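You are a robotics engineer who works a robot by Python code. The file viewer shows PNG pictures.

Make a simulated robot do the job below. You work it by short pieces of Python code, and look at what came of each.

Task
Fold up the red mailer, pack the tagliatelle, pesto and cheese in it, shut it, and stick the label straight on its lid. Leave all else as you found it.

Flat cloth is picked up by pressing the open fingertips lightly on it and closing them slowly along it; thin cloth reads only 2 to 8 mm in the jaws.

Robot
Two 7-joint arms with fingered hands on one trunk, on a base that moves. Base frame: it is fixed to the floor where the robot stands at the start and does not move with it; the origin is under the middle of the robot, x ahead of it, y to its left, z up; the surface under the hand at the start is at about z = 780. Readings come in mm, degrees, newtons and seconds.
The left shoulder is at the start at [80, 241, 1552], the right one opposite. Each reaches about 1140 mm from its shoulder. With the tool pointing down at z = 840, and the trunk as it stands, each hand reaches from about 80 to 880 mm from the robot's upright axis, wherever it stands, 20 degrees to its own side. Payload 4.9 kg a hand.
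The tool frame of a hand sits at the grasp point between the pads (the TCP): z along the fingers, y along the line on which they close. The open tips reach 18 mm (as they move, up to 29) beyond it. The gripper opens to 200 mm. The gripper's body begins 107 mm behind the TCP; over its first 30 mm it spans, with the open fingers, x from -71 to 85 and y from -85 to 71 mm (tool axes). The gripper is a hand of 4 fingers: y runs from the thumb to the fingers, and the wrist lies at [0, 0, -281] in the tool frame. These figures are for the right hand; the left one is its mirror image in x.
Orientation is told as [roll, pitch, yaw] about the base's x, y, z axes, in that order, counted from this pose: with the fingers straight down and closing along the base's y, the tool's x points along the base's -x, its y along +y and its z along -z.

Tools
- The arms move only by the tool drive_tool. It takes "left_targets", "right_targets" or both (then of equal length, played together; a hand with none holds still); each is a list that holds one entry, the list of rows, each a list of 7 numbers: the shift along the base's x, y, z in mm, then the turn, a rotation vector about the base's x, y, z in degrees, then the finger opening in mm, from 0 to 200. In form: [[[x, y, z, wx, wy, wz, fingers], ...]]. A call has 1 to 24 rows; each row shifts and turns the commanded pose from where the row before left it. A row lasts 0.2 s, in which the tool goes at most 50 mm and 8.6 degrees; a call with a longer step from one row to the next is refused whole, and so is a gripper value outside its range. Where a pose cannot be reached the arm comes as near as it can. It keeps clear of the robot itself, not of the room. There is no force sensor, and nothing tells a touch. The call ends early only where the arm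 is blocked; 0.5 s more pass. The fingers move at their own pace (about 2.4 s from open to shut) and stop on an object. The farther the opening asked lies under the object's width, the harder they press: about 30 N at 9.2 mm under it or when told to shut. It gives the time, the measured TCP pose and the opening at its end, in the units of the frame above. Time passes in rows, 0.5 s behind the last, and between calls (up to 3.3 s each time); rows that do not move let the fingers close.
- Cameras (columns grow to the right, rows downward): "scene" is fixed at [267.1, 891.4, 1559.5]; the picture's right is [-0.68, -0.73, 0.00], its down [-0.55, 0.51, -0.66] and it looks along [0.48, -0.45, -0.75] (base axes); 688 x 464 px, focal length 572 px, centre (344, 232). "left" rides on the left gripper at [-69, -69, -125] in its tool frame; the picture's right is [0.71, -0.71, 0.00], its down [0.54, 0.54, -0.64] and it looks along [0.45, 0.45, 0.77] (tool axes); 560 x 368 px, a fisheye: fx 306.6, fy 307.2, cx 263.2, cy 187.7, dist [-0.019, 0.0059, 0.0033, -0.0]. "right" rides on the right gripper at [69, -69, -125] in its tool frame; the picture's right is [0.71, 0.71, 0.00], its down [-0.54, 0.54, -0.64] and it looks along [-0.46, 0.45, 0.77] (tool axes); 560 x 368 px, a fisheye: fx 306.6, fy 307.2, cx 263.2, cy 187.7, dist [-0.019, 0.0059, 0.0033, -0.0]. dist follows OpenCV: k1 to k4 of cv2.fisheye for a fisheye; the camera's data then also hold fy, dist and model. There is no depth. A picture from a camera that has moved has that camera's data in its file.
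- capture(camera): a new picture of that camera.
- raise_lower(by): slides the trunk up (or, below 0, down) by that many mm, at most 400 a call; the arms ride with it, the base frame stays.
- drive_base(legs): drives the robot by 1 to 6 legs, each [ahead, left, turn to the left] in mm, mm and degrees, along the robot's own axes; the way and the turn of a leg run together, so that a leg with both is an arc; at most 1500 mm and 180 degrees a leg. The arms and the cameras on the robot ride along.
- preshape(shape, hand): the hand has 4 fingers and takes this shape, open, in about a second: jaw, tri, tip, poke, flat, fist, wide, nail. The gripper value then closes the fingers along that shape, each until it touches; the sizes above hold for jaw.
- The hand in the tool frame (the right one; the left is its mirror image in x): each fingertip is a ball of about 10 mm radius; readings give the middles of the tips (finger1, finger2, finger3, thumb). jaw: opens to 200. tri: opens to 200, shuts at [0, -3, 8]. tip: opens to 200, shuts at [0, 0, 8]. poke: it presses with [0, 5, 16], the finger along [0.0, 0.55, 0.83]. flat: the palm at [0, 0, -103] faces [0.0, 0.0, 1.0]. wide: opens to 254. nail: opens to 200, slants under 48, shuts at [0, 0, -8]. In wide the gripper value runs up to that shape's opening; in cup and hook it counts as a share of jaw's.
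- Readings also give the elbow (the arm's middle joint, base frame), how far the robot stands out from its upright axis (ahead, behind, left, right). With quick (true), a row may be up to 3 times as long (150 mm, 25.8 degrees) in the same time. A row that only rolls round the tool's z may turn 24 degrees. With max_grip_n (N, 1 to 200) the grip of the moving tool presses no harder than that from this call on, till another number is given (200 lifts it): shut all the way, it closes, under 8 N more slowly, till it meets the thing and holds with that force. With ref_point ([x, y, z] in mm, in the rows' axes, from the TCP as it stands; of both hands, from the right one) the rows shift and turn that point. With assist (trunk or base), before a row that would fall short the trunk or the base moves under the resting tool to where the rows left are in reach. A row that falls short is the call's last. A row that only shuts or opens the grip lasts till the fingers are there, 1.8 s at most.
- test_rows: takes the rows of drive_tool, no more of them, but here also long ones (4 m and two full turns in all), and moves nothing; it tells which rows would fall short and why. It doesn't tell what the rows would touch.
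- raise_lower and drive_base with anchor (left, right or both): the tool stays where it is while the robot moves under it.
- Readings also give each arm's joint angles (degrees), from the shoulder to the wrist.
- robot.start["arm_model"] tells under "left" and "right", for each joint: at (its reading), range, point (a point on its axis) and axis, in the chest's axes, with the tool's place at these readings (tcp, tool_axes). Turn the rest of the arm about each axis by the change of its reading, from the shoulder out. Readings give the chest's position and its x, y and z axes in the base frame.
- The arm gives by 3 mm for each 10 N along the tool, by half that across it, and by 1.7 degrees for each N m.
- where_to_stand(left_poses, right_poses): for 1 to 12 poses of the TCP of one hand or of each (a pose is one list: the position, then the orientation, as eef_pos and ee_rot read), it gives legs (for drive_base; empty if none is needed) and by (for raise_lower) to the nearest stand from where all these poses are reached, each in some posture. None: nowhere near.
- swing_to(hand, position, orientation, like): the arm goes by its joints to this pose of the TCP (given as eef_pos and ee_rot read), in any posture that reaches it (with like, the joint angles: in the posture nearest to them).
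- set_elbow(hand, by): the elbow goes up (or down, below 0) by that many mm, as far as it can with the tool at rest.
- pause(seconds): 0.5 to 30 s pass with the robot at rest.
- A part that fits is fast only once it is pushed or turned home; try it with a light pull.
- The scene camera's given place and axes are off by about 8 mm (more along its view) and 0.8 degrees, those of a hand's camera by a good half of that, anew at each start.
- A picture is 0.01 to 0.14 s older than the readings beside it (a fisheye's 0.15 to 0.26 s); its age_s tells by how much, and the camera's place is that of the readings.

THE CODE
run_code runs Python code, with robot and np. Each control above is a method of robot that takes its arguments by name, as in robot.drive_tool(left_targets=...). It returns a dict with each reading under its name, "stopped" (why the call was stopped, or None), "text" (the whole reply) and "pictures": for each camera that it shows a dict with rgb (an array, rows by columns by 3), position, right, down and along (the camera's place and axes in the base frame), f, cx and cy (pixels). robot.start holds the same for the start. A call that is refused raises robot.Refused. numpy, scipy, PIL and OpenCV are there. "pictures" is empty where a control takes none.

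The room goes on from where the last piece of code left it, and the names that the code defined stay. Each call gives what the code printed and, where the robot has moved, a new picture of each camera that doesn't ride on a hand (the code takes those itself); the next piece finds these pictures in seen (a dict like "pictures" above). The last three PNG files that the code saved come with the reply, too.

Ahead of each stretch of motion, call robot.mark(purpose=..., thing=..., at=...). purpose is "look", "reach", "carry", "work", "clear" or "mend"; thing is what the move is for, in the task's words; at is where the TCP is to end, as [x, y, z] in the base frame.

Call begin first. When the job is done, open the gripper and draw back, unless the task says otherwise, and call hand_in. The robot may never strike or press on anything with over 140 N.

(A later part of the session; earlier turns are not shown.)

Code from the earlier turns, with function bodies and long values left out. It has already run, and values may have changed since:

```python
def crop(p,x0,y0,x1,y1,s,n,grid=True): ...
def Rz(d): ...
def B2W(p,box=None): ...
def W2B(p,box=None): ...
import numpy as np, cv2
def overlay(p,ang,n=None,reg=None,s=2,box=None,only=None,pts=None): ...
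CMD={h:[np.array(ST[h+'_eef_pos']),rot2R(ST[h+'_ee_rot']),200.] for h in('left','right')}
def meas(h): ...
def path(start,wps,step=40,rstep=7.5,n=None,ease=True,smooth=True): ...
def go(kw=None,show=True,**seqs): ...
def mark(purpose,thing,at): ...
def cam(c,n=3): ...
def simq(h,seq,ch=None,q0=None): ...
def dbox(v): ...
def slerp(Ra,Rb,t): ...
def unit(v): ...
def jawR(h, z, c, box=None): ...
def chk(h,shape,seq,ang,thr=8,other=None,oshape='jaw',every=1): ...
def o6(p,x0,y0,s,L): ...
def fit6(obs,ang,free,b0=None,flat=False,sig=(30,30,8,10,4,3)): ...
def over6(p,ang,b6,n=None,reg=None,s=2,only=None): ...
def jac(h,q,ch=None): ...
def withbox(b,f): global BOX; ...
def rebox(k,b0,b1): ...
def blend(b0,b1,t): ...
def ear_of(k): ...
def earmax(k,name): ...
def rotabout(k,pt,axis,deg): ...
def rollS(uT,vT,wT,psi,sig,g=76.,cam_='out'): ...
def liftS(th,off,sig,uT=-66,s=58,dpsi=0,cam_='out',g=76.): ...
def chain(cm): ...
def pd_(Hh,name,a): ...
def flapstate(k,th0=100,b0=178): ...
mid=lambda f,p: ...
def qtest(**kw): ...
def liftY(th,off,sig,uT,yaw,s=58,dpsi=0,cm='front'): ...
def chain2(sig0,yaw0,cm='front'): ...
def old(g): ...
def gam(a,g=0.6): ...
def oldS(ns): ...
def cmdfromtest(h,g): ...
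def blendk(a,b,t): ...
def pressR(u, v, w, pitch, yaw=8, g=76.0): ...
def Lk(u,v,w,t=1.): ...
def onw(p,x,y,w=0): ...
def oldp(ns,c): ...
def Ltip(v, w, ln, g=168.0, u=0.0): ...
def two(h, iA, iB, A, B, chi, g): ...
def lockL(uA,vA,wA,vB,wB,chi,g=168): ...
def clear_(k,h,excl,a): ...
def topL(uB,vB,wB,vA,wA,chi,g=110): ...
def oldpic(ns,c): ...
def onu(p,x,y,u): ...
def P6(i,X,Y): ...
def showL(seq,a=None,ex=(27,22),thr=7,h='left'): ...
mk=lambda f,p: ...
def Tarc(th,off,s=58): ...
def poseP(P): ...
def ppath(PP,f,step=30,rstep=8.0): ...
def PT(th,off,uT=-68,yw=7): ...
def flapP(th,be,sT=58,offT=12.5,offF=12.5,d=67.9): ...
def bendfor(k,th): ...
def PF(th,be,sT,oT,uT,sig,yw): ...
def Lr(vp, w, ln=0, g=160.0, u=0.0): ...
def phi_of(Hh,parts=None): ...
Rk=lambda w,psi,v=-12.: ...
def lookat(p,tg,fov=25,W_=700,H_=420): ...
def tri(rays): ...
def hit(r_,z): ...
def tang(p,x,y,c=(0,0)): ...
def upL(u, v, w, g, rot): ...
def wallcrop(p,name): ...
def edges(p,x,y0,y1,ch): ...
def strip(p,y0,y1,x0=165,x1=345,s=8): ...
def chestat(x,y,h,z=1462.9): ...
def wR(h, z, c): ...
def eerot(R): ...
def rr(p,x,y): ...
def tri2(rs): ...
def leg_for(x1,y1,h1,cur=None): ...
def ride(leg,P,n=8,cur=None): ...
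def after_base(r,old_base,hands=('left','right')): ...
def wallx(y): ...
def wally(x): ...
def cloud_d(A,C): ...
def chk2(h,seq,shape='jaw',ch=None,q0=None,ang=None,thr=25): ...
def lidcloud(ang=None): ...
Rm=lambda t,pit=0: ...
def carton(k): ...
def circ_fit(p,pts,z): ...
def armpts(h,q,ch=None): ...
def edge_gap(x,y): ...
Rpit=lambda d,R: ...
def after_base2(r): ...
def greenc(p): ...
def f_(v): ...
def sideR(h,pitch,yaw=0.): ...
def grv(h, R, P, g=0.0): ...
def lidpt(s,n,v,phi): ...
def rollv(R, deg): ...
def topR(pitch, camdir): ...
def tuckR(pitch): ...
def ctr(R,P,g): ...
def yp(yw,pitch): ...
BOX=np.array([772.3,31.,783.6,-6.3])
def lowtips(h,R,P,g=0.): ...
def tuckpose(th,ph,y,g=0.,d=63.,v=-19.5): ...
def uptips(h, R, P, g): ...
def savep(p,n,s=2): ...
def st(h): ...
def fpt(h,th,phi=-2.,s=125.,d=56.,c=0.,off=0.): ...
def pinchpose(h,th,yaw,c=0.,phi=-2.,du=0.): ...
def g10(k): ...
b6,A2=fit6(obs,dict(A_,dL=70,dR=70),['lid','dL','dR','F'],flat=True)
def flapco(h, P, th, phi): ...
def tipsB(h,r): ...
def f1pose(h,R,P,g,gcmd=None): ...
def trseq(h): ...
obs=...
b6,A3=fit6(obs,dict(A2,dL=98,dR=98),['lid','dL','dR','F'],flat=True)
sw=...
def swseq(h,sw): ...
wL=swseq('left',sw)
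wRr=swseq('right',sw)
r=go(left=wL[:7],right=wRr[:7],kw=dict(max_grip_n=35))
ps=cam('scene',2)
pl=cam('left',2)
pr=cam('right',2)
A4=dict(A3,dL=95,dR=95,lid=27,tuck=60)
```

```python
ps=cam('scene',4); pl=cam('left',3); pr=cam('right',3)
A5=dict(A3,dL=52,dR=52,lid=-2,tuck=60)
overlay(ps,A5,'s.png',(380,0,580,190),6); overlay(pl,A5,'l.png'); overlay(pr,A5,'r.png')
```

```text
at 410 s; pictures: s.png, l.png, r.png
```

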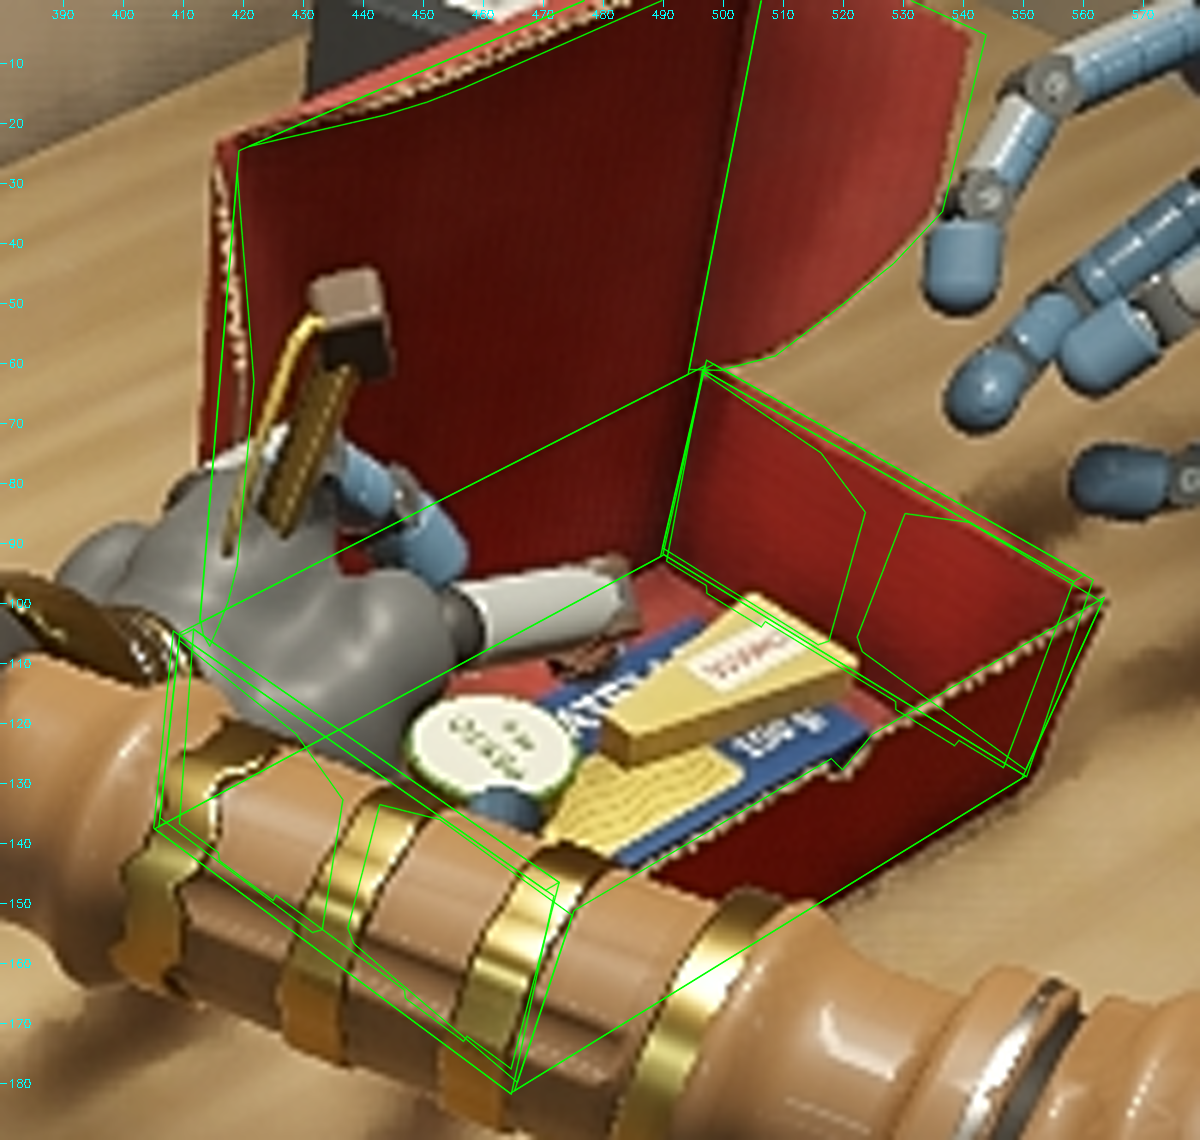

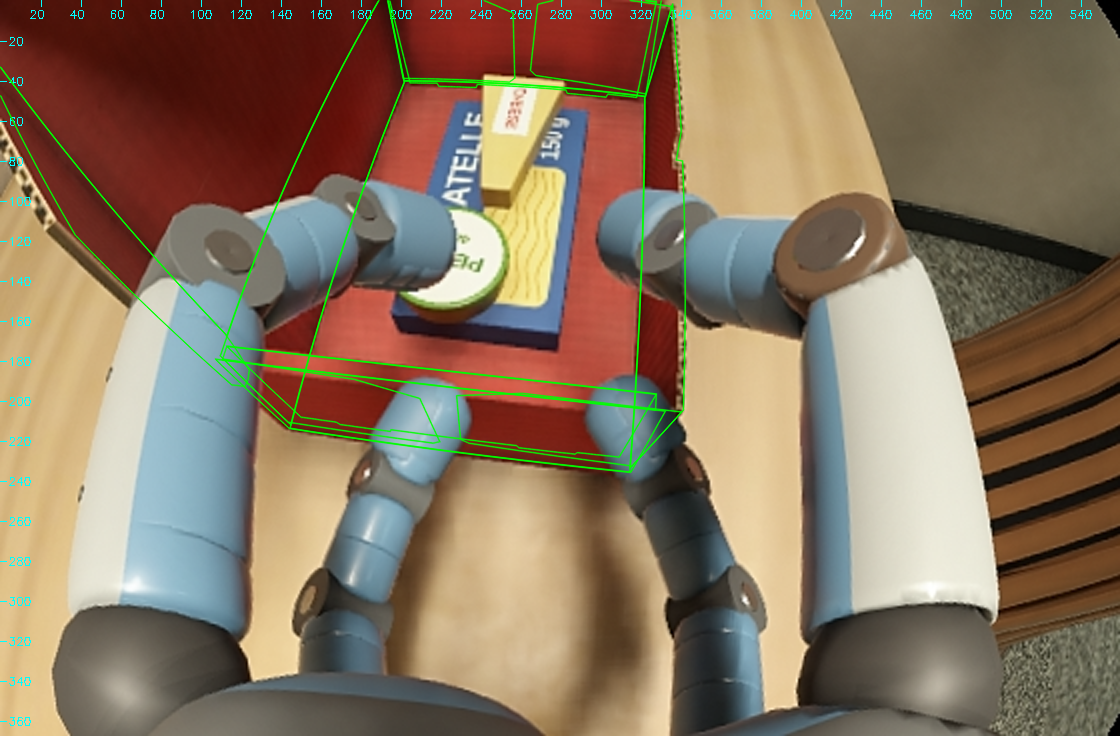

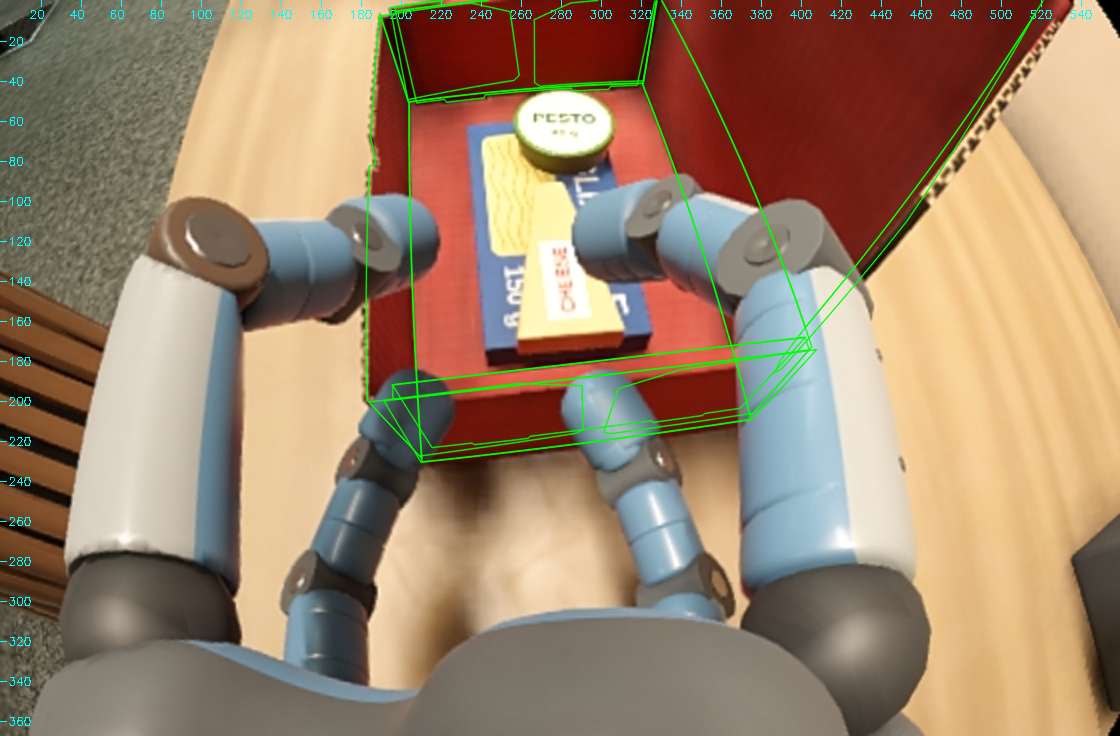

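```python
obs=o6(pl,0,0,2,[('dL',(304,195,0),50,228),('dL',[(304,195,0),(241,195,0)],None,None)][:1]+[('dL',[(304,195,0),(241,195,0)],130,299),('floor',(86,-124.5,0),403,84),('floor',(-86,-124.5,0),642,94),('F',(-168,130,0),681,410)])
obs+=o6(pr,0,0,2,[('dR',(304,-195,0),928,200),('dR',[(304,-195,0),(241,-195,0)],866,272),('dR',[(304,-195,0),(330,-121,0)],1060,12),('floor',(86,124.5,0),641,85),('floor',(-86,124.5,0),410,101),('F',(-168,130,0),379,18),('F',(-168,-130,0),365,400)])
obs+=o6(ps,380,0,6,[('lid',(337,121,0),220,143),('floor',(86,-124.5,0),664,566),('F',(-168,-130,0),1102,602),('floor',(-87,-132,0),1033,778),('dL',(304,195,0),240,365),('dR',(304,-195,0),970,28),('dR',(241,-195,0),938,212),('tuck',[(413,100,0),(413,-100,0)],620,3),('tuck',[(413,100,0),(413,-100,0)],480,62)])
b6,A5=fit6(obs,A5,['lid','dL','dR','F','tuck'],flat=True)
over6(ps,A5,b6,'s.png',(380,0,580,190),6)
```

```text
b6 [764.63  26.74 783.6   -5.35   0.     0.  ] sd [1.01 0.51 9.6  0.18 4.8  3.6 ] {'lid': (-4.7, 0.3), 'dL': (52.6, 0.6), 'dR': (54.4, 0.5), 'F': (84.8, 0.9), 'tuck': (62.9, 1.2)} res [2.3 0.5 1.6 4.3 1.5 0.9 0.2 1.4 2.4 3.8 2.2 1.2 0.2 2.5 1.  1.  0.4 0.8 1.5 0.2 0.2]
at 410 s; pictures: s.png
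```

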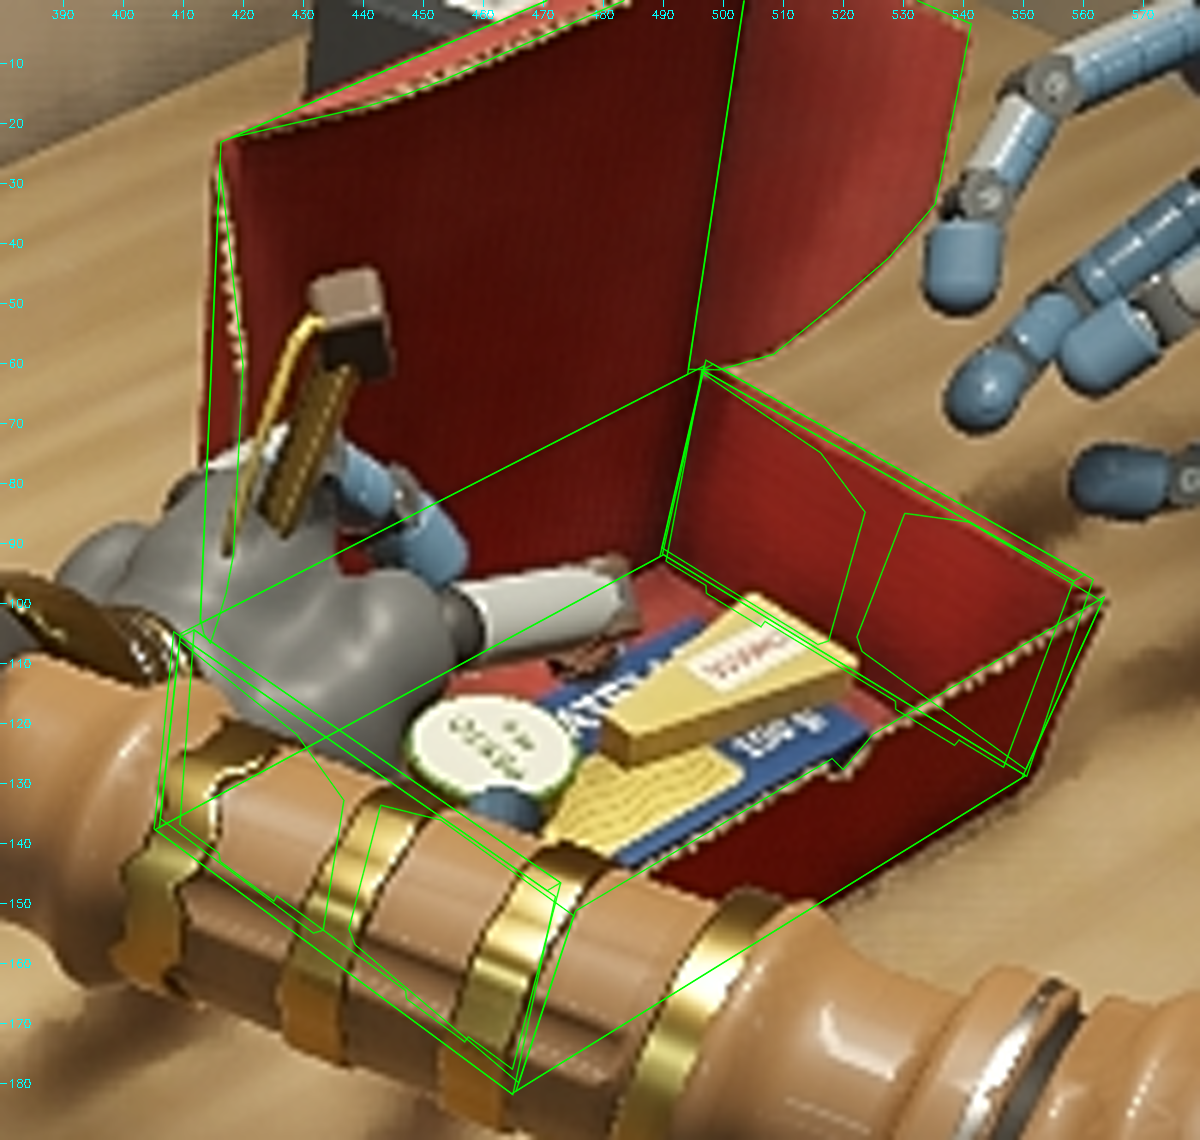

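```python
BOX[:]=b6[:4]
# check how far B leans
obsB=obs+o6(pl,0,0,2,[('lid',[(169,-121,0),(169,121,0)],290,160)][:0])+o6(ps,380,0,6,[('lid',(169,-121,0),693,372),('lid',[(169,-121,0),(169,121,0)],560,440)])
_=fit6(obsB,A5,['lid','dL','dR','F','tuck','B'],flat=True)
def cup(h,A,B,zd,phi):
    # A: finger 1 tip, B: thumb tip, as (s,n,|v|) in the lid's frame; zd: wanted tool z in that frame
    sg=1 if h=='left' else -1
    f=lambda X: lidpt(X[0],X[1],sg*X[2],phi)
    a,b=f(A),f(B); z=f(np.array(A)+np.array(zd))-a
    e=a-b; D=np.linalg.norm(e); e/=D; z=unit(z-e*(z@e)); c=np.cross(z,e)*sg
    up=f(np.array(A)+np.array([1,1,0]))-a
    if c@up<0: c=-c
    g=2*(D/np.sqrt(2)-10); R=jawR(h,z,c)
    return uptips(h,R,(a+b)/2,g)
Af=np.array([149,-11.3,105.]); Bf=np.array([117,42,127.]); zd=(-.6,0,-.8)
k=cup('left',Af,Bf,zd,-4.7); print(k[2],W2B(k[0]),Rz(-BOX[3])@k[1][:,2])
for h in ('left','right'):
    k=cup(h,Af,Bf,zd,-4.7); mx=1 if h=='right' else -1; r_=k[2]/2+10
    for t in ([mx*r_,0,8.3],[0,r_,8.3],[-mx*r_,0,8.3],[0,-r_,8.3]): print(h,flapco(h,W2B(k[0]+k[1]@np.array(t)),90,-4.7).round(1))
```

```text
b6 [764.33  26.73 783.6   -5.37   0.     0.  ] sd [1.08 0.5  9.6  0.18 4.8  3.6 ] {'lid': (-4.2, 2.0), 'dL': (52.7, 0.6), 'dR': (54.5, 0.5), 'F': (85.0, 0.9), 'tuck': (62.9, 1.2), 'B': (90.1, 1.5)} res [2.4 0.5 1.5 4.4 1.5 1.  0.2 1.2 2.4 3.9 2.2 1.1 0.3 2.3 1.  0.8 0.4 0.7 1.5 0.2 0.2 1.1 0.3]
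73.26188932248797 [ 99.43 138.7  198.85] [-0.03 -0.81 -0.59]
left [149.  -11.3 -16. ]
left [106.3 -50.1  16. ]
left [74.3  3.2 38. ]
left [117.  42.   6.]
right [149.  -11.3 -16. ]
right [106.3 -50.1  16. ]
right [74.3  3.2 38. ]
right [117.  42.   6.]
at 410 s; pictures: none, as the robot has not moved
```

```python
def cupth(h,th,d,phi,ds=0.,gap=0.,dnA=0.):
    a=np.radians(th); off=9+gap
    B=np.array([117+ds,d*np.sin(a)-off*np.cos(a),121+d*np.cos(a)+off*np.sin(a)])
    return cup(h,Af+(B-Bf),B,zd,phi)
foldp=[(53,49,-4.7,0,3),(60,47.8,-4.7,0,0),(68,46.4,-4.7,0,0),(76,45,-4.7,0,0),(84,43.6,-4.7,0,0),(90,42.6,-4.7,0,0),(94,42,-4.5,0,0)]
swp=[(94.5,42,-2,-.5,0),(94.5,42,3,-1.5,0),(94.5,42,9,-2.5,0),(94.5,42,15,-3.5,0),(94.5,42,21,-4.5,0),(94.5,42,27,-5.2,0),(94.5,42,33,-6,0),(94,42,39,-6.5,0),(93.5,42,45,-7,0),(93,42,50,-7,0),(93,42,53,-7,0)]
SEQ={}
for h in ('left','right'):
    sg=1 if h=='left' else -1
    pre=cupth(h,53,49,-4.7,0,11); s0=st(h)
    w1=[B2W((-18,sg*192,158)),slerp(s0[1],pre[1],.35),pre[2]]; w2=[B2W((40,sg*216,186)),slerp(s0[1],pre[1],.8),pre[2]]; w3=[pre[0]+dbox((-6,sg*16,0)),pre[1],pre[2]]
    s0g=[s0[0],s0[1],pre[2]]
    ap=path(s0g,[w1,w2,w3,pre],n=10)
    fo=[cupth(h,*x) for x in foldp]; sp=[cupth(h,*x) for x in swp]
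    for k in ap+fo+sp: k[2]=round(pre[2],1)
    SEQ[h]=(ap,fo,sp)
    print(h); chk(h,'jaw',ap,A5,thr=25)
    allp=foldp+swp
    if h=='left': chk(h,'jaw',fo+sp,lambda i:dict(A5,dL=allp[i][0],dR=allp[i][0],lid=allp[i][2]),thr=18)
print(qtest(left=SEQ['left'][0]+SEQ['left'][1],right=SEQ['right'][0]+SEQ['right'][1]))
print(qtest(left=SEQ['left'][0][::2]+SEQ['left'][1][::3]+SEQ['left'][2],right=SEQ['right'][0][::2]+SEQ['right'][1][::3]+SEQ['right'][2]))
for h in ('left','right'): chk2(h,SEQ[h][0][1::2]+SEQ[h][1][::3]+SEQ[h][2][1::3],ang=A5,thr=0)
```

```text
left
0 [-38. 156. 143.] 73 {'dL': (14.6, 1)} tab 97 21 
1 [-30. 177. 150.] 73 {'dL': (12.1, 1)} tab 103 21 
2 [-18. 192. 158.] 73 {'dL': (9.4, 1)} tab 109 21 
3 [ -3. 202. 167.] 73 {'dL': (5.4, 7)} tab 117 21 
4 [ 15. 210. 177.] 73 {'dL': (3.3, 7)} tab 125 21 
5 [ 35. 215. 185.] 73 {'dL': (12.0, 7)} tab 133 21 
6 [ 61. 215. 191.] 73 {'dL': (24.3, 7)} tab 139 21 
7 [ 92. 206. 196.] 73 {'dL': (16.8, 37)} tab 144 21 
8 [111. 190. 198.] 73 {'dL': (15.3, 37)} tab 146 21 
9 [114. 178. 198.] 73 {'lid': (24.6, 7), 'dL': (8.2, 37)} tab 146 21 
0 [109. 172. 198.] 73 {'lid': (16.9, 7), 'dL': (0.6, 37)} tab 146 21 
1 [105. 164. 198.] 73 {'lid': (8.6, 7), 'tuck': (15.6, 2), 'dL': (-2.5, 37)} tab 147 21 
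2 [102. 158. 199.] 73 {'lid': (3.8, 7), 'tuck': (9.7, 2), 'dL': (-2.7, 37)} tab 147 21 
3 [100. 152. 199.] 73 {'lid': (1.5, 7), 'tuck': (5.1, 2), 'dL': (-2.9, 37)} tab 147 21 
4 [ 99. 146. 199.] 73 {'lid': (0.6, 7), 'tuck': (3.1, 2), 'dL': (-3.1, 37)} tab 147 21 
5 [ 99. 142. 199.] 73 {'lid': (0.4, 7), 'tuck': (2.9, 2), 'dL': (-3.2, 37)} tab 147 21 
6 [ 99. 139. 199.] 73 {'lid': (0.5, 7), 'tuck': (3.0, 2), 'dL': (-3.3, 37)} tab 147 21 
7 [ 93. 138. 199.] 73 {'lid': (0.4, 7), 'tuck': (3.0, 2), 'dL': (-3.3, 37)} tab 146 21 
8 [ 83. 138. 198.] 73 {'lid': (0.4, 7), 'tuck': (3.2, 2), 'dL': (-3.3, 37)} tab 145 21 
9 [ 71. 138. 196.] 73 {'lid': (0.4, 7), 'tuck': (3.4, 2), 'dL': (-3.3, 37)} tab 142 21 
10 [ 60. 138. 193.] 73 {'lid': (0.3, 7), 'tuck': (3.6, 1), 'dL': (-3.3, 37)} tab 139 21 
11 [ 49. 138. 189.] 73 {'lid': (0.3, 7), 'tuck': (3.4, 1), 'dL': (-3.3, 37)} tab 135 21 
12 [ 38. 138. 184.] 73 {'lid': (0.3, 7), 'tuck': (3.2, 1), 'dL': (-3.3, 37)} tab 131 21 
13 [ 29. 138. 178.] 73 {'lid': (0.2, 7), 'tuck': (3.1, 1), 'dL': (-3.3, 37)} tab 126 21 
14 [ 19. 139. 171.] 73 {'lid': (0.2, 7), 'tuck': (3.1, 1), 'dL': (-3.3, 37)} tab 121 21 
15 [ 11. 139. 163.] 73 {'lid': (0.2, 7), 'tuck': (3.1, 1), 'dL': (-3.3, 37)} tab 116 21 
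16 [  4. 139. 156.] 73 {'lid': (0.2, 7), 'tuck': (3.1, 1), 'dL': (-3.3, 37)} tab 108 31 
17 [  1. 139. 152.] 73 {'lid': (0.2, 7), 'tuck': (3.0, 1), 'dL': (-3.3, 37), 'oL': (15.3, 31), 'sL': (14.6, 31)} tab 101 31 
right
0 [ -39. -155.  143.] 73 {'dR': (13.6, 1), 'oR': (24.8, 27), 'sR': (24.9, 27)} tab 97 21 
1 [ -29. -176.  150.] 73 {'dR': (10.5, 1)} tab 103 21 
2 [ -18. -192.  158.] 73 {'dR': (9.5, 1)} tab 109 21 
3 [  -4. -203.  167.] 73 {'dR': (6.7, 7)} tab 117 21 
4 [  15. -213.  176.] 73 {'dR': (7.4, 7)} tab 125 21 
5 [  35. -216.  185.] 73 {'dR': (14.8, 7)} tab 133 21 
6 [  60. -213.  191.] 73 {'dR': (23.8, 7)} tab 139 21 
7 [  91. -204.  196.] 73 {'dR': (16.7, 37)} tab 144 21 
8 [ 111. -190.  198.] 73 {'dR': (17.5, 37)} tab 146 21 
9 [ 114. -178.  198.] 73 {'lid': (24.6, 7), 'dR': (9.7, 37)} tab 146 21 
OK
OK
0 [752. 206. 934.] 73 q [10, 6, 11, 84, 60, -105, 31, 0] card h/a 168 172 lid a 137 wall 417 738 tab 103 {}
1 [780. 228. 951.] 73 q [12, 12, 11, 81, 56, -109, 22, 0] card h/a 144 148 lid a 148 wall 380 758 tab 117 {}
2 [820. 238. 968.] 73 q [13, 18, 10, 76, 53, -111, 12, 0] card h/a 122 126 lid a 157 wall 334 767 tab 133 {}
3 [875. 223. 980.] 73 q [12, 26, 8, 67, 50, -108, 7, 0] card h/a 115 119 lid a 159 wall 274 754 tab 144 {}
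4 [895. 193. 981.] 73 q [10, 29, 7, 64, 50, -105, 6, 0] card h/a 136 140 lid a 144 wall 252 725 tab 146 {}
5 [890. 188. 982.] 73 q [9, 28, 7, 66, 50, -105, 6, 0] card h/a 142 146 lid a 137 wall 257 719 tab 146 {}
6 [878. 169. 982.] 73 q [8, 25, 6, 69, 51, -105, 8, 0] card h/a 160 165 lid a 118 wall 267 700 tab 147 {'dL': (-5.5, 31)}
7 [876. 156. 983.] 73 q [7, 25, 6, 70, 51, -104, 9, 0] card h/a 173 177 lid a 107 wall 268 686 tab 147 {'lid': (-0.2, 7)}
8 [860. 157. 982.] 73 q [7, 20, 7, 78, 52, -101, 5, 0] card h/a 182 186 lid a 96 wall 286 686 tab 145 {'lid': (-2.7, 7), 'tuck': (-10.0, 1)}
9 [826. 160. 972.] 73 q [7, 8, 8, 90, 56, -92, -9, 0] card h/a 212 216 lid a 85 wall 333 687 tab 135 {'dL': (-1.8, 27)}
10 [797. 163. 954.] 73 q [7, -1, 8, 94, 63, -81, -28, 0] card h/a 236 240 lid a 97 wall 376 688 tab 121 {'dL': (-10.1, 12)}
11 [778. 166. 935.] 73 q [7, -6, 9, 93, 71, -74, -48, 0] card h/a 244 248 lid a 118 wall 407 689 tab 101 {'dL': (-10.6, 11)}
0 [ 719. -146.  934.] 73 q [-1, 9, 27, 81, 56, -109, 28, 0] card h/a 681 829 lid a 138 wall 430 116 tab 103 {}
1 [ 742. -175.  951.] 73 q [2, 15, 26, 78, 51, -113, 17, 0] card h/a 706 855 lid a 151 wall 394 94 tab 117 {}
2 [ 780. -192.  968.] 73 q [5, 22, 24, 73, 46, -115, 7, 0] card h/a 717 858 lid a 159 wall 348 88 tab 133 {}
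3 [ 836. -184.  980.] 73 q [5, 29, 21, 64, 42, -112, 1, 0] card h/a 706 851 lid a 158 wall 288 105 tab 144 {}
4 [ 862. -161.  981.] 73 q [4, 32, 20, 60, 42, -109, 0, 0] card h/a 681 828 lid a 146 wall 263 132 tab 146 {}
5 [ 858. -154.  982.] 73 q [3, 31, 20, 62, 42, -109, 1, 0] card h/a 675 821 lid a 139 wall 268 139 tab 146 {}
6 [ 850. -134.  982.] 73 q [1, 28, 20, 66, 43, -109, 3, 0] card h/a 655 802 lid a 120 wall 277 158 tab 147 {'dR': (-7.2, 31)}
7 [ 850. -121.  983.] 73 q [-1, 27, 20, 67, 44, -108, 4, 0] card h/a 642 789 lid a 109 wall 278 172 tab 147 {'lid': (-0.2, 7)}
8 [ 835. -119.  982.] 73 q [-2, 22, 21, 75, 47, -106, 0, 0] card h/a 641 788 lid a 98 wall 296 173 tab 145 {'lid': (-2.7, 7), 'tuck': (-10.0, 1)}
9 [ 800. -116.  972.] 73 q [-5, 11, 22, 88, 54, -96, -12, 0] card h/a 639 787 lid a 86 wall 342 175 tab 135 {'dR': (-0.3, 27)}
10 [ 771. -113.  954.] 73 q [-6, 1, 23, 92, 63, -85, -30, 0] card h/a 637 785 lid a 98 wall 384 176 tab 121 {'dR': (-11.1, 12)}
11 [ 752. -112.  935.] 73 q [-6, -4, 23, 91, 72, -76, -48, 0] card h/a 635 781 lid a 119 wall 414 176 tab 101 {'dR': (-10.6, 11)}
at 410 s; pictures: scene
```

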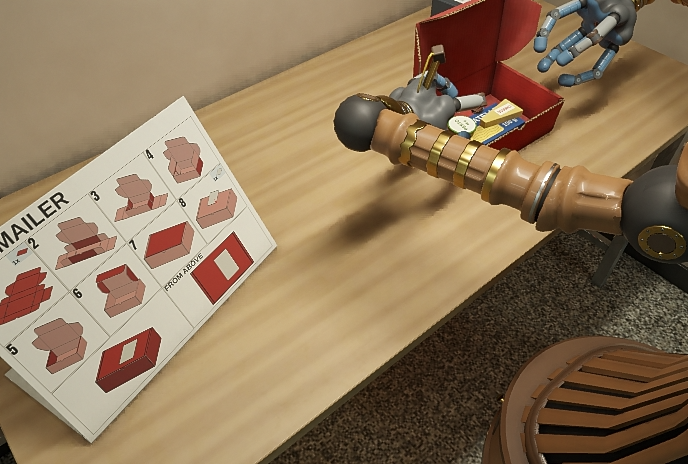

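```python
Af=np.array([149,-13.5,105.])
SEQ={}
for h in ('left','right'):
    sg=1 if h=='left' else -1
    pre=cupth(h,53,49,-4.7,0,11); s0=st(h); G=round(pre[2],1)
    w1=[B2W((-22,sg*194,158)),Rz(sg*8)@slerp(s0[1],pre[1],.35),G]; w2=[B2W((36,sg*220,186)),Rz(sg*9)@slerp(s0[1],pre[1],.8),G]; w3=[pre[0]+dbox((-8,sg*18,0)),Rz(sg*3)@pre[1],G]
    ap=path([s0[0],s0[1],G],[w1,w2,w3,pre],n=10)
    fo=[cupth(h,*x) for x in foldp]; sp=[cupth(h,*x) for x in swp]
    for k in ap+fo+sp: k[2]=G
    SEQ[h]=(ap,fo,sp)
    print(h); chk(h,'jaw',ap,A5,thr=25)
    print([q.round().astype(int).tolist()[5] for q in simq(h,ap)])
print(qtest(left=SEQ['left'][0]+SEQ['left'][1],right=SEQ['right'][0]+SEQ['right'][1]))
```

```text
left
0 [-38. 158. 143.] 76 {'dL': (15.0, 1)} tab 98 21 
1 [-30. 183. 152.] 76 {'dL': (13.9, 1)} tab 104 21 
2 [-17. 198. 161.] 76 {'dL': (12.4, 7)} tab 111 21 
3 [ -1. 209. 171.] 76 {'dL': (8.6, 7)} tab 120 21 
4 [ 19. 217. 180.] 76 {'dL': (12.7, 7)} tab 128 21 
5 [ 40. 220. 187.] 76 {'dL': (22.6, 7)} tab 135 21 
6 [ 67. 216. 192.] 76 {'dL': (21.4, 37)} tab 140 21 
7 [ 95. 206. 196.] 76 {'dL': (15.3, 37)} tab 144 21 
8 [111. 190. 197.] 76 {'dL': (13.9, 37)} tab 145 21 
9 [115. 179. 197.] 76 {'dL': (8.4, 37)} tab 145 21 
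[-100, -101, -102, -104, -105, -106, -106, -106, -105, -105]
right
0 [ -39. -158.  143.] 76 {'dR': (14.2, 1)} tab 98 21 
1 [ -29. -183.  152.] 76 {'dR': (12.8, 1)} tab 104 21 
2 [ -18. -199.  161.] 76 {'dR': (12.8, 7)} tab 111 21 
3 [  -2. -211.  171.] 76 {'dR': (11.9, 7)} tab 120 21 
4 [  18. -219.  180.] 76 {'dR': (16.8, 7)} tab 128 21 
5 [  40. -220.  187.] 76 {'dR': (24.1, 7)} tab 135 21 
6 [  66. -214.  192.] 76 {'dR': (20.7, 37)} tab 140 21 
7 [  94. -205.  196.] 76 {'dR': (15.6, 37)} tab 144 21 
8 [ 112. -190.  197.] 76 {'dR': (16.1, 37)} tab 145 21 
9 [ 115. -179.  197.] 76 {'dR': (9.9, 37)} tab 145 21 
[-103, -105, -106, -108, -110, -110, -110, -110, -109, -109]
OK
at 410 s; pictures: scene
```

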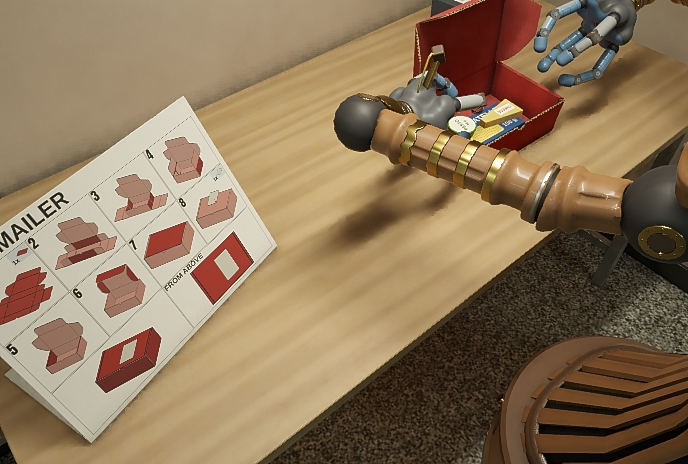

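```python
mark('mend','dust flaps of the red mailer',SEQ['right'][1][-1][0])
r=go(left=SEQ['left'][0]+SEQ['left'][1],right=SEQ['right'][0]+SEQ['right'][1])
ps=cam('scene',2); pl=cam('left',2); pr=cam('right',2)
A6=dict(A5,dL=95,dR=95,lid=-4.5)
overlay(ps,A6,'s.png',(340,0,620,190),4); overlay(pl,A6,'l.png'); overlay(pr,A6,'r.png')
for h,k in (('left','dL'),('right','dR')):
    T=tipsB(h,r); print(h,flapco(h,T[0],90,A6['lid']).round(1),flapco(h,T[3],A6[k],A6['lid']).round(1))
```

```text
["left joints allow a turn about the tool's z of: [180.0, -180.0]", "right joints allow a turn about the tool's z of: [170.0, -180.0]"]
t 414.0 stopped None base [169.9, 101.5, -5.8] chest [170.1, 96.2, 1543.8]
left p [879.1 156.1 981. ] box [101.9 139.5 197.4] err [ 2.4 -0.2 -0.6] rerr [-0.2 -0.1  0.1] g 76.5 
   q [7.1, 24.1, 5.8, 71.3, 51.8, -103.9, 10.9] elbow [487.5, 336.7, 1151.1] 
   tips [[-46.8, -0.3, 7.5], [-0.1, 47.5, 8.2], [48.4, 0.0, 8.8], [0.3, -47.6, 8.7]]
right p [ 851.5 -122.8  980.8] box [ 100.4 -140.8  197.2] err [ 0.8 -1.5 -0.8] rerr [-0.3  0.6 -0.5] g 73.9 
   q [-0.2, 26.6, 18.9, 68.8, 44.6, -108.4, 6.5] elbow [451.7, -186.6, 1162.0] 
   tips [[47.2, 0.0, 7.4], [0.3, 47.0, 8.1], [-47.3, 0.1, 8.0], [-0.1, -46.8, 8.1]]
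left [148.4 -14.9 -14.5] [116.   39.2   9.4]
right [148.  -14.4 -13.5] [116.6  39.6  10.8]
at 414 s; pictures: scene, s.png, l.png, r.png
```

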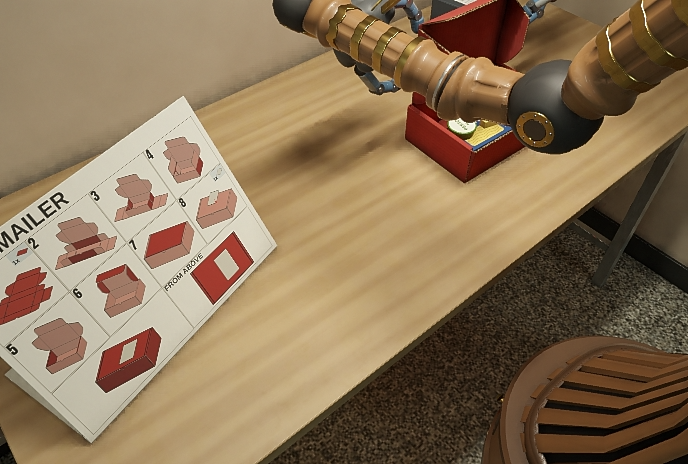

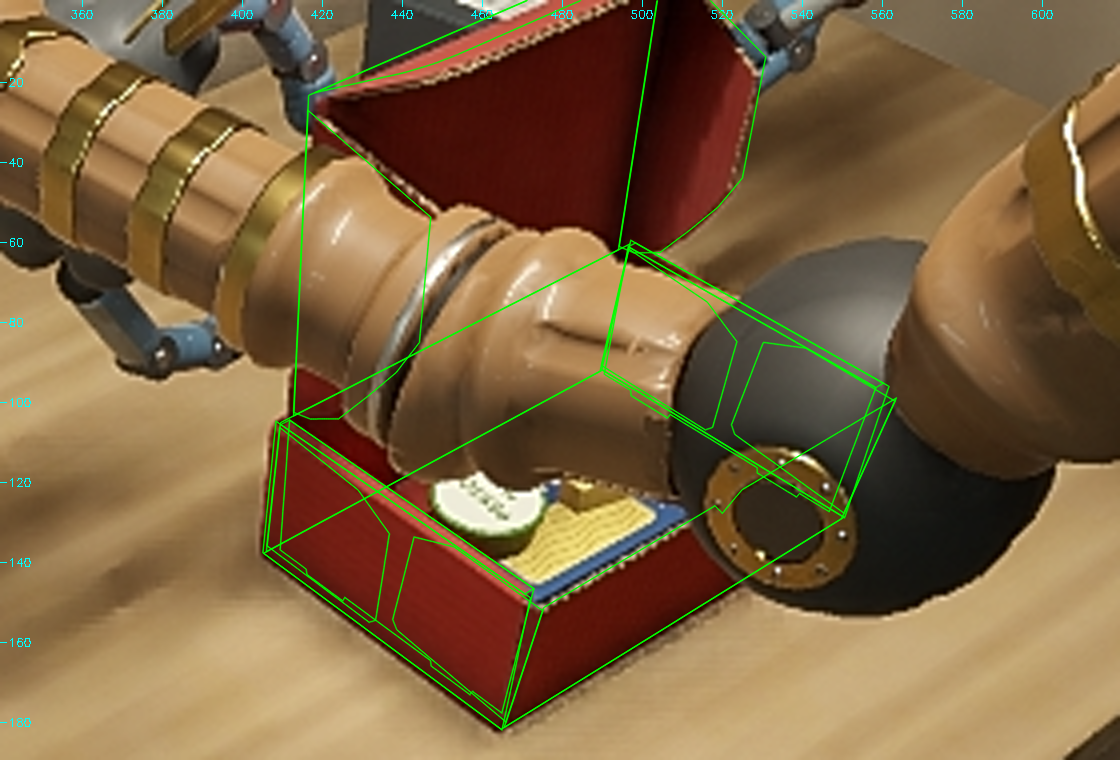

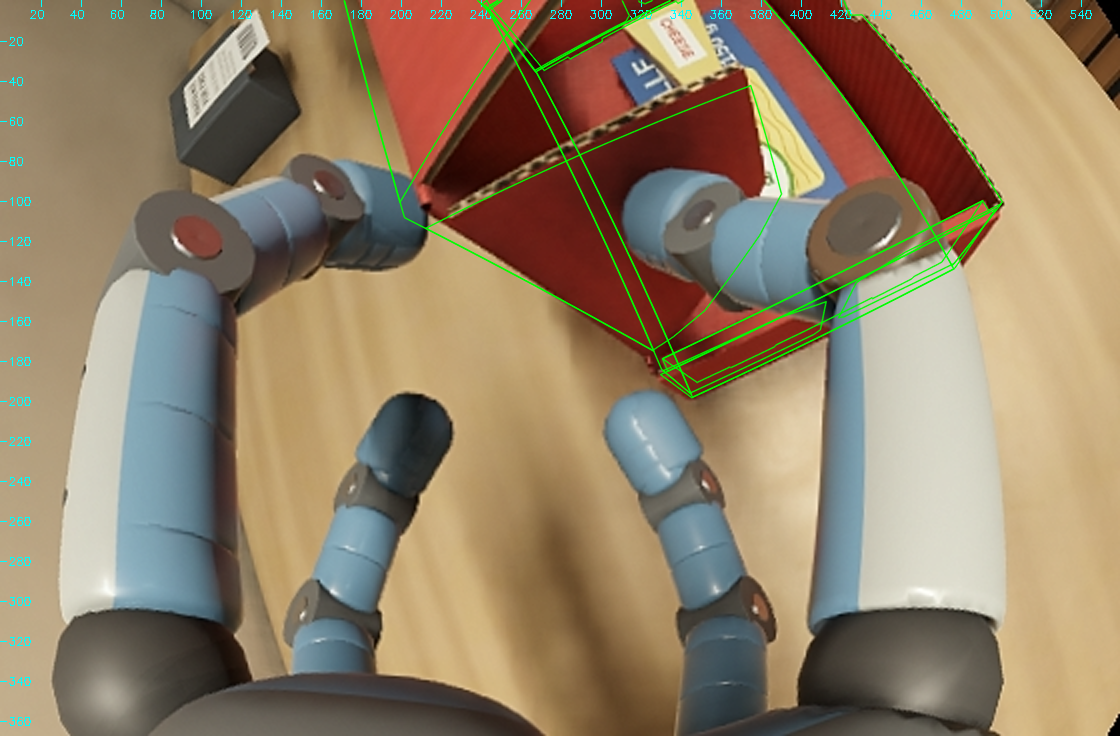

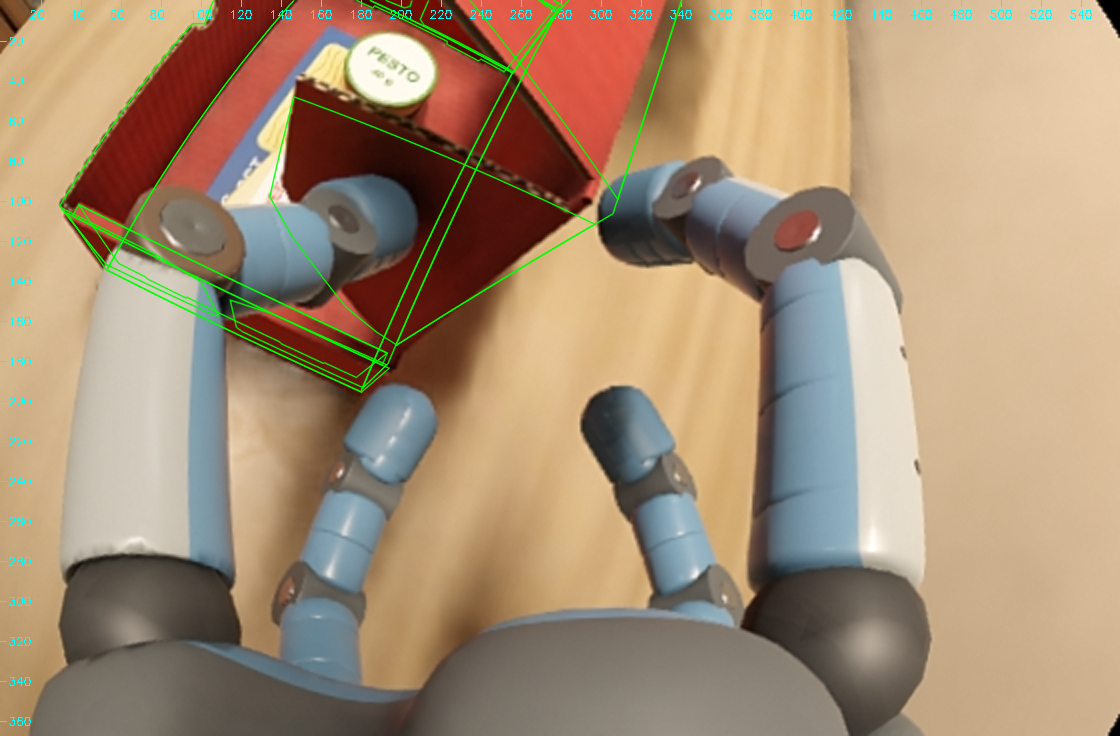

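```python
LL5=pl
swp=[(94,42,-1,-.5,0),(93.5,42,4,-1.5,0),(93,42,10,-2.5,0),(93,42,16,-3.5,0),(93,42,22,-4.5,0),(93,42,28,-5.2,0),(93,42,34,-6,0),(92.5,42,40,-6.5,0),(92,42,46,-7,0),(91.5,42,51,-7,0),(91.5,42,54,-7,0)]
for h in ('left','right'):
    sp=[cupth(h,*x) for x in swp]
    for k in sp: k[2]=G
    SEQ[h]=(SEQ[h][0],SEQ[h][1],sp)
mark('work','lid of the red mailer',SEQ['right'][2][-1][0])
assert qtest(left=SEQ['left'][2][:7],right=SEQ['right'][2][:7])=='OK'
r=go(left=SEQ['left'][2][:7],right=SEQ['right'][2][:7])
ps=cam('scene',2); pl=cam('left',2); pr=cam('right',2)
A6=dict(A5,dL=96,dR=96,lid=33)
overlay(ps,A6,'s.png',(340,0,620,190),4); overlay(pl,A6,'l.png'); overlay(pr,A6,'r.png')
for h,k in (('left','dL'),('right','dR')):
    T=tipsB(h,r); print(h,flapco(h,T[0],90,A6['lid']).round(1),flapco(h,T[3],A6[k],A6['lid']).round(1))
```

```text
["left joints allow a turn about the tool's z of: [150.0, -190.0]", "right joints allow a turn about the tool's z of: [190.0, -150.0]"]
t 415.9 stopped None base [169.8, 101.5, -5.8] chest [165.5, 98.1, 1544.1]
left p [805.7 163.5 962.7] box [ 28.1 140.  179.1] err [-0.3 -0.1  2.6] rerr [-0.1 -0.3  0.3] g 75.7 
   q [7.4, 0.9, 7.5, 94.6, 60.7, -84.3, -21.3] elbow [314.9, 336.3, 1095.7] 
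   tips [[-48.9, 0.0, 8.6], [-0.1, 47.5, 8.2], [48.4, 0.0, 8.8], [-0.6, -49.0, 7.4]]
right p [ 780.2 -115.9  960.4] box [  28.8 -140.6  176.8] err [ 0.3 -0.4  0.3] rerr [ 0.   0.3 -0.4] g 76.6 
   q [-3.5, 2.9, 20.8, 92.6, 59.9, -87.8, -22.9] elbow [277.7, -172.0, 1099.1] 
   tips [[49.3, 1.5, 7.9], [0.3, 47.0, 8.1], [-47.3, 0.1, 8.0], [-0.3, -47.6, 8.5]]
left [146.2 -11.9 -16.2] [113.5  43.2  11.2]
right [144.3 -13.1 -15.2] [110.2  42.6  11.5]
at 416 s; pictures: scene, s.png, l.png, r.png
```

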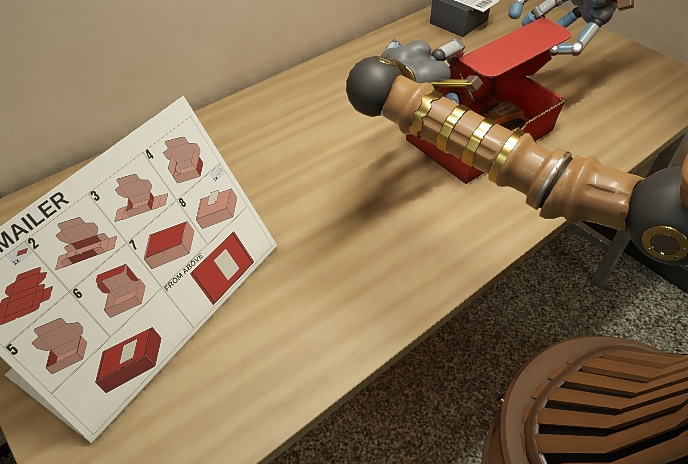

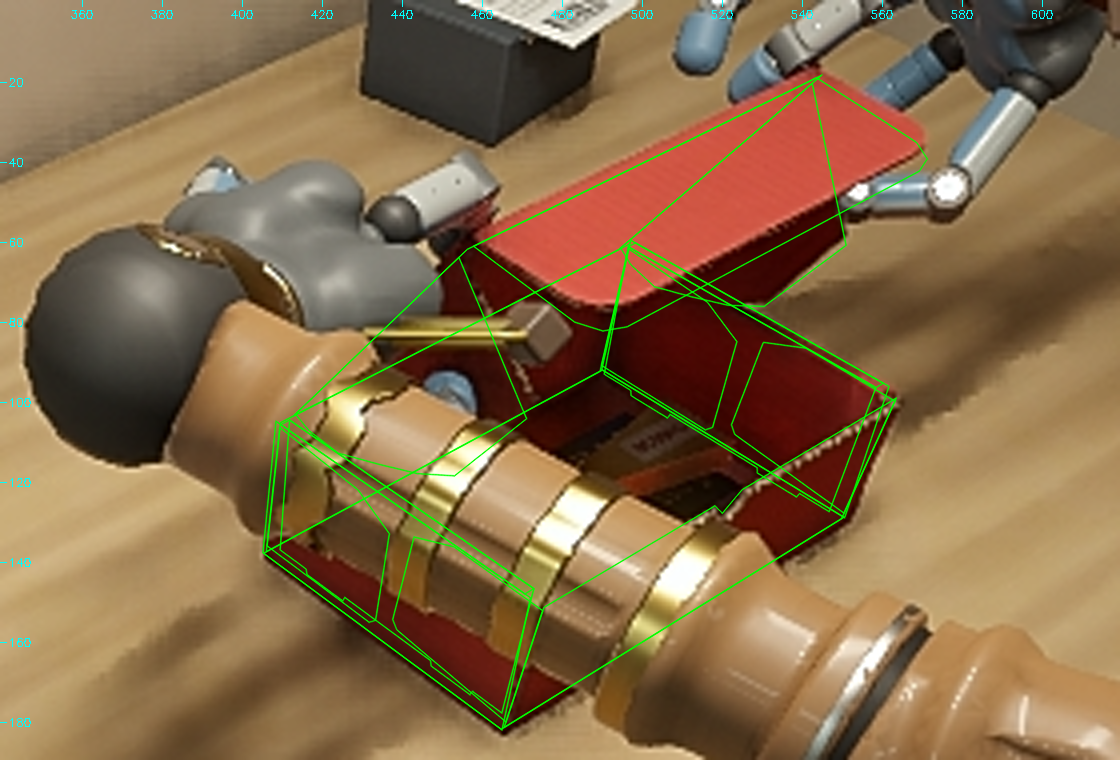

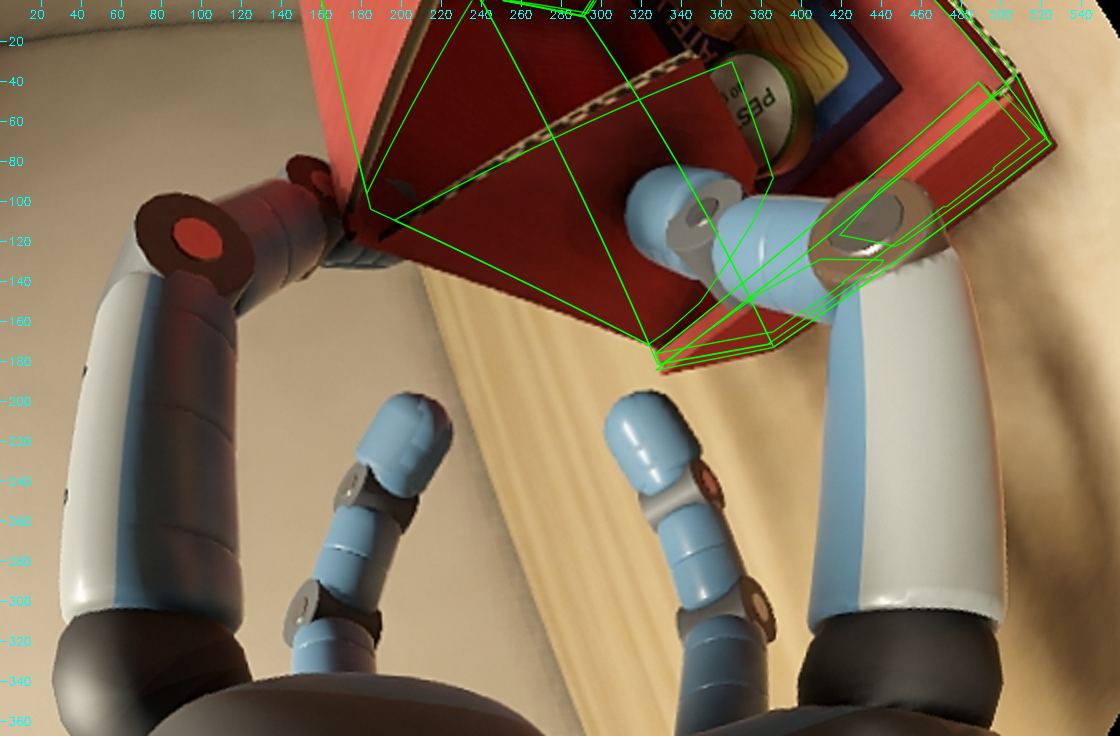

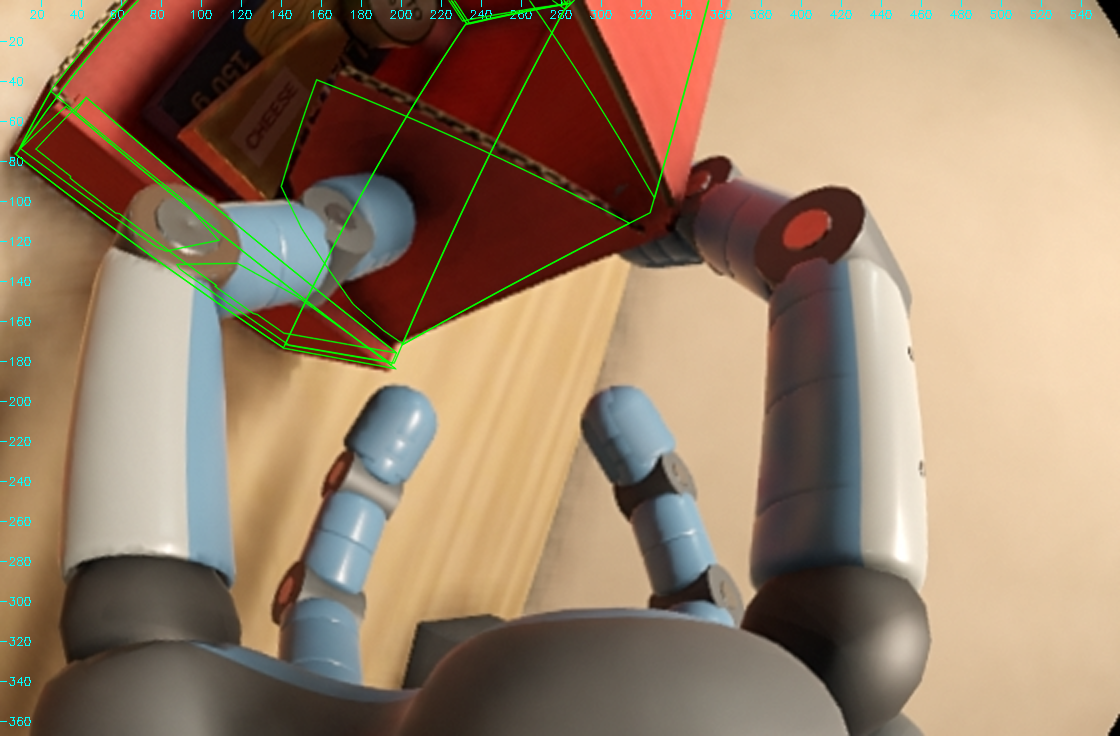

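```python
SS6=ps; LL6=pl; RR6=pr
crop(pl,140,0,460,210,4,'l.png'); crop(pr,60,0,380,210,4,'r.png'); crop(ps,400,0,600,190,6,'s.png')
```

```text
at 416 s; pictures: l.png, r.png, s.png
```

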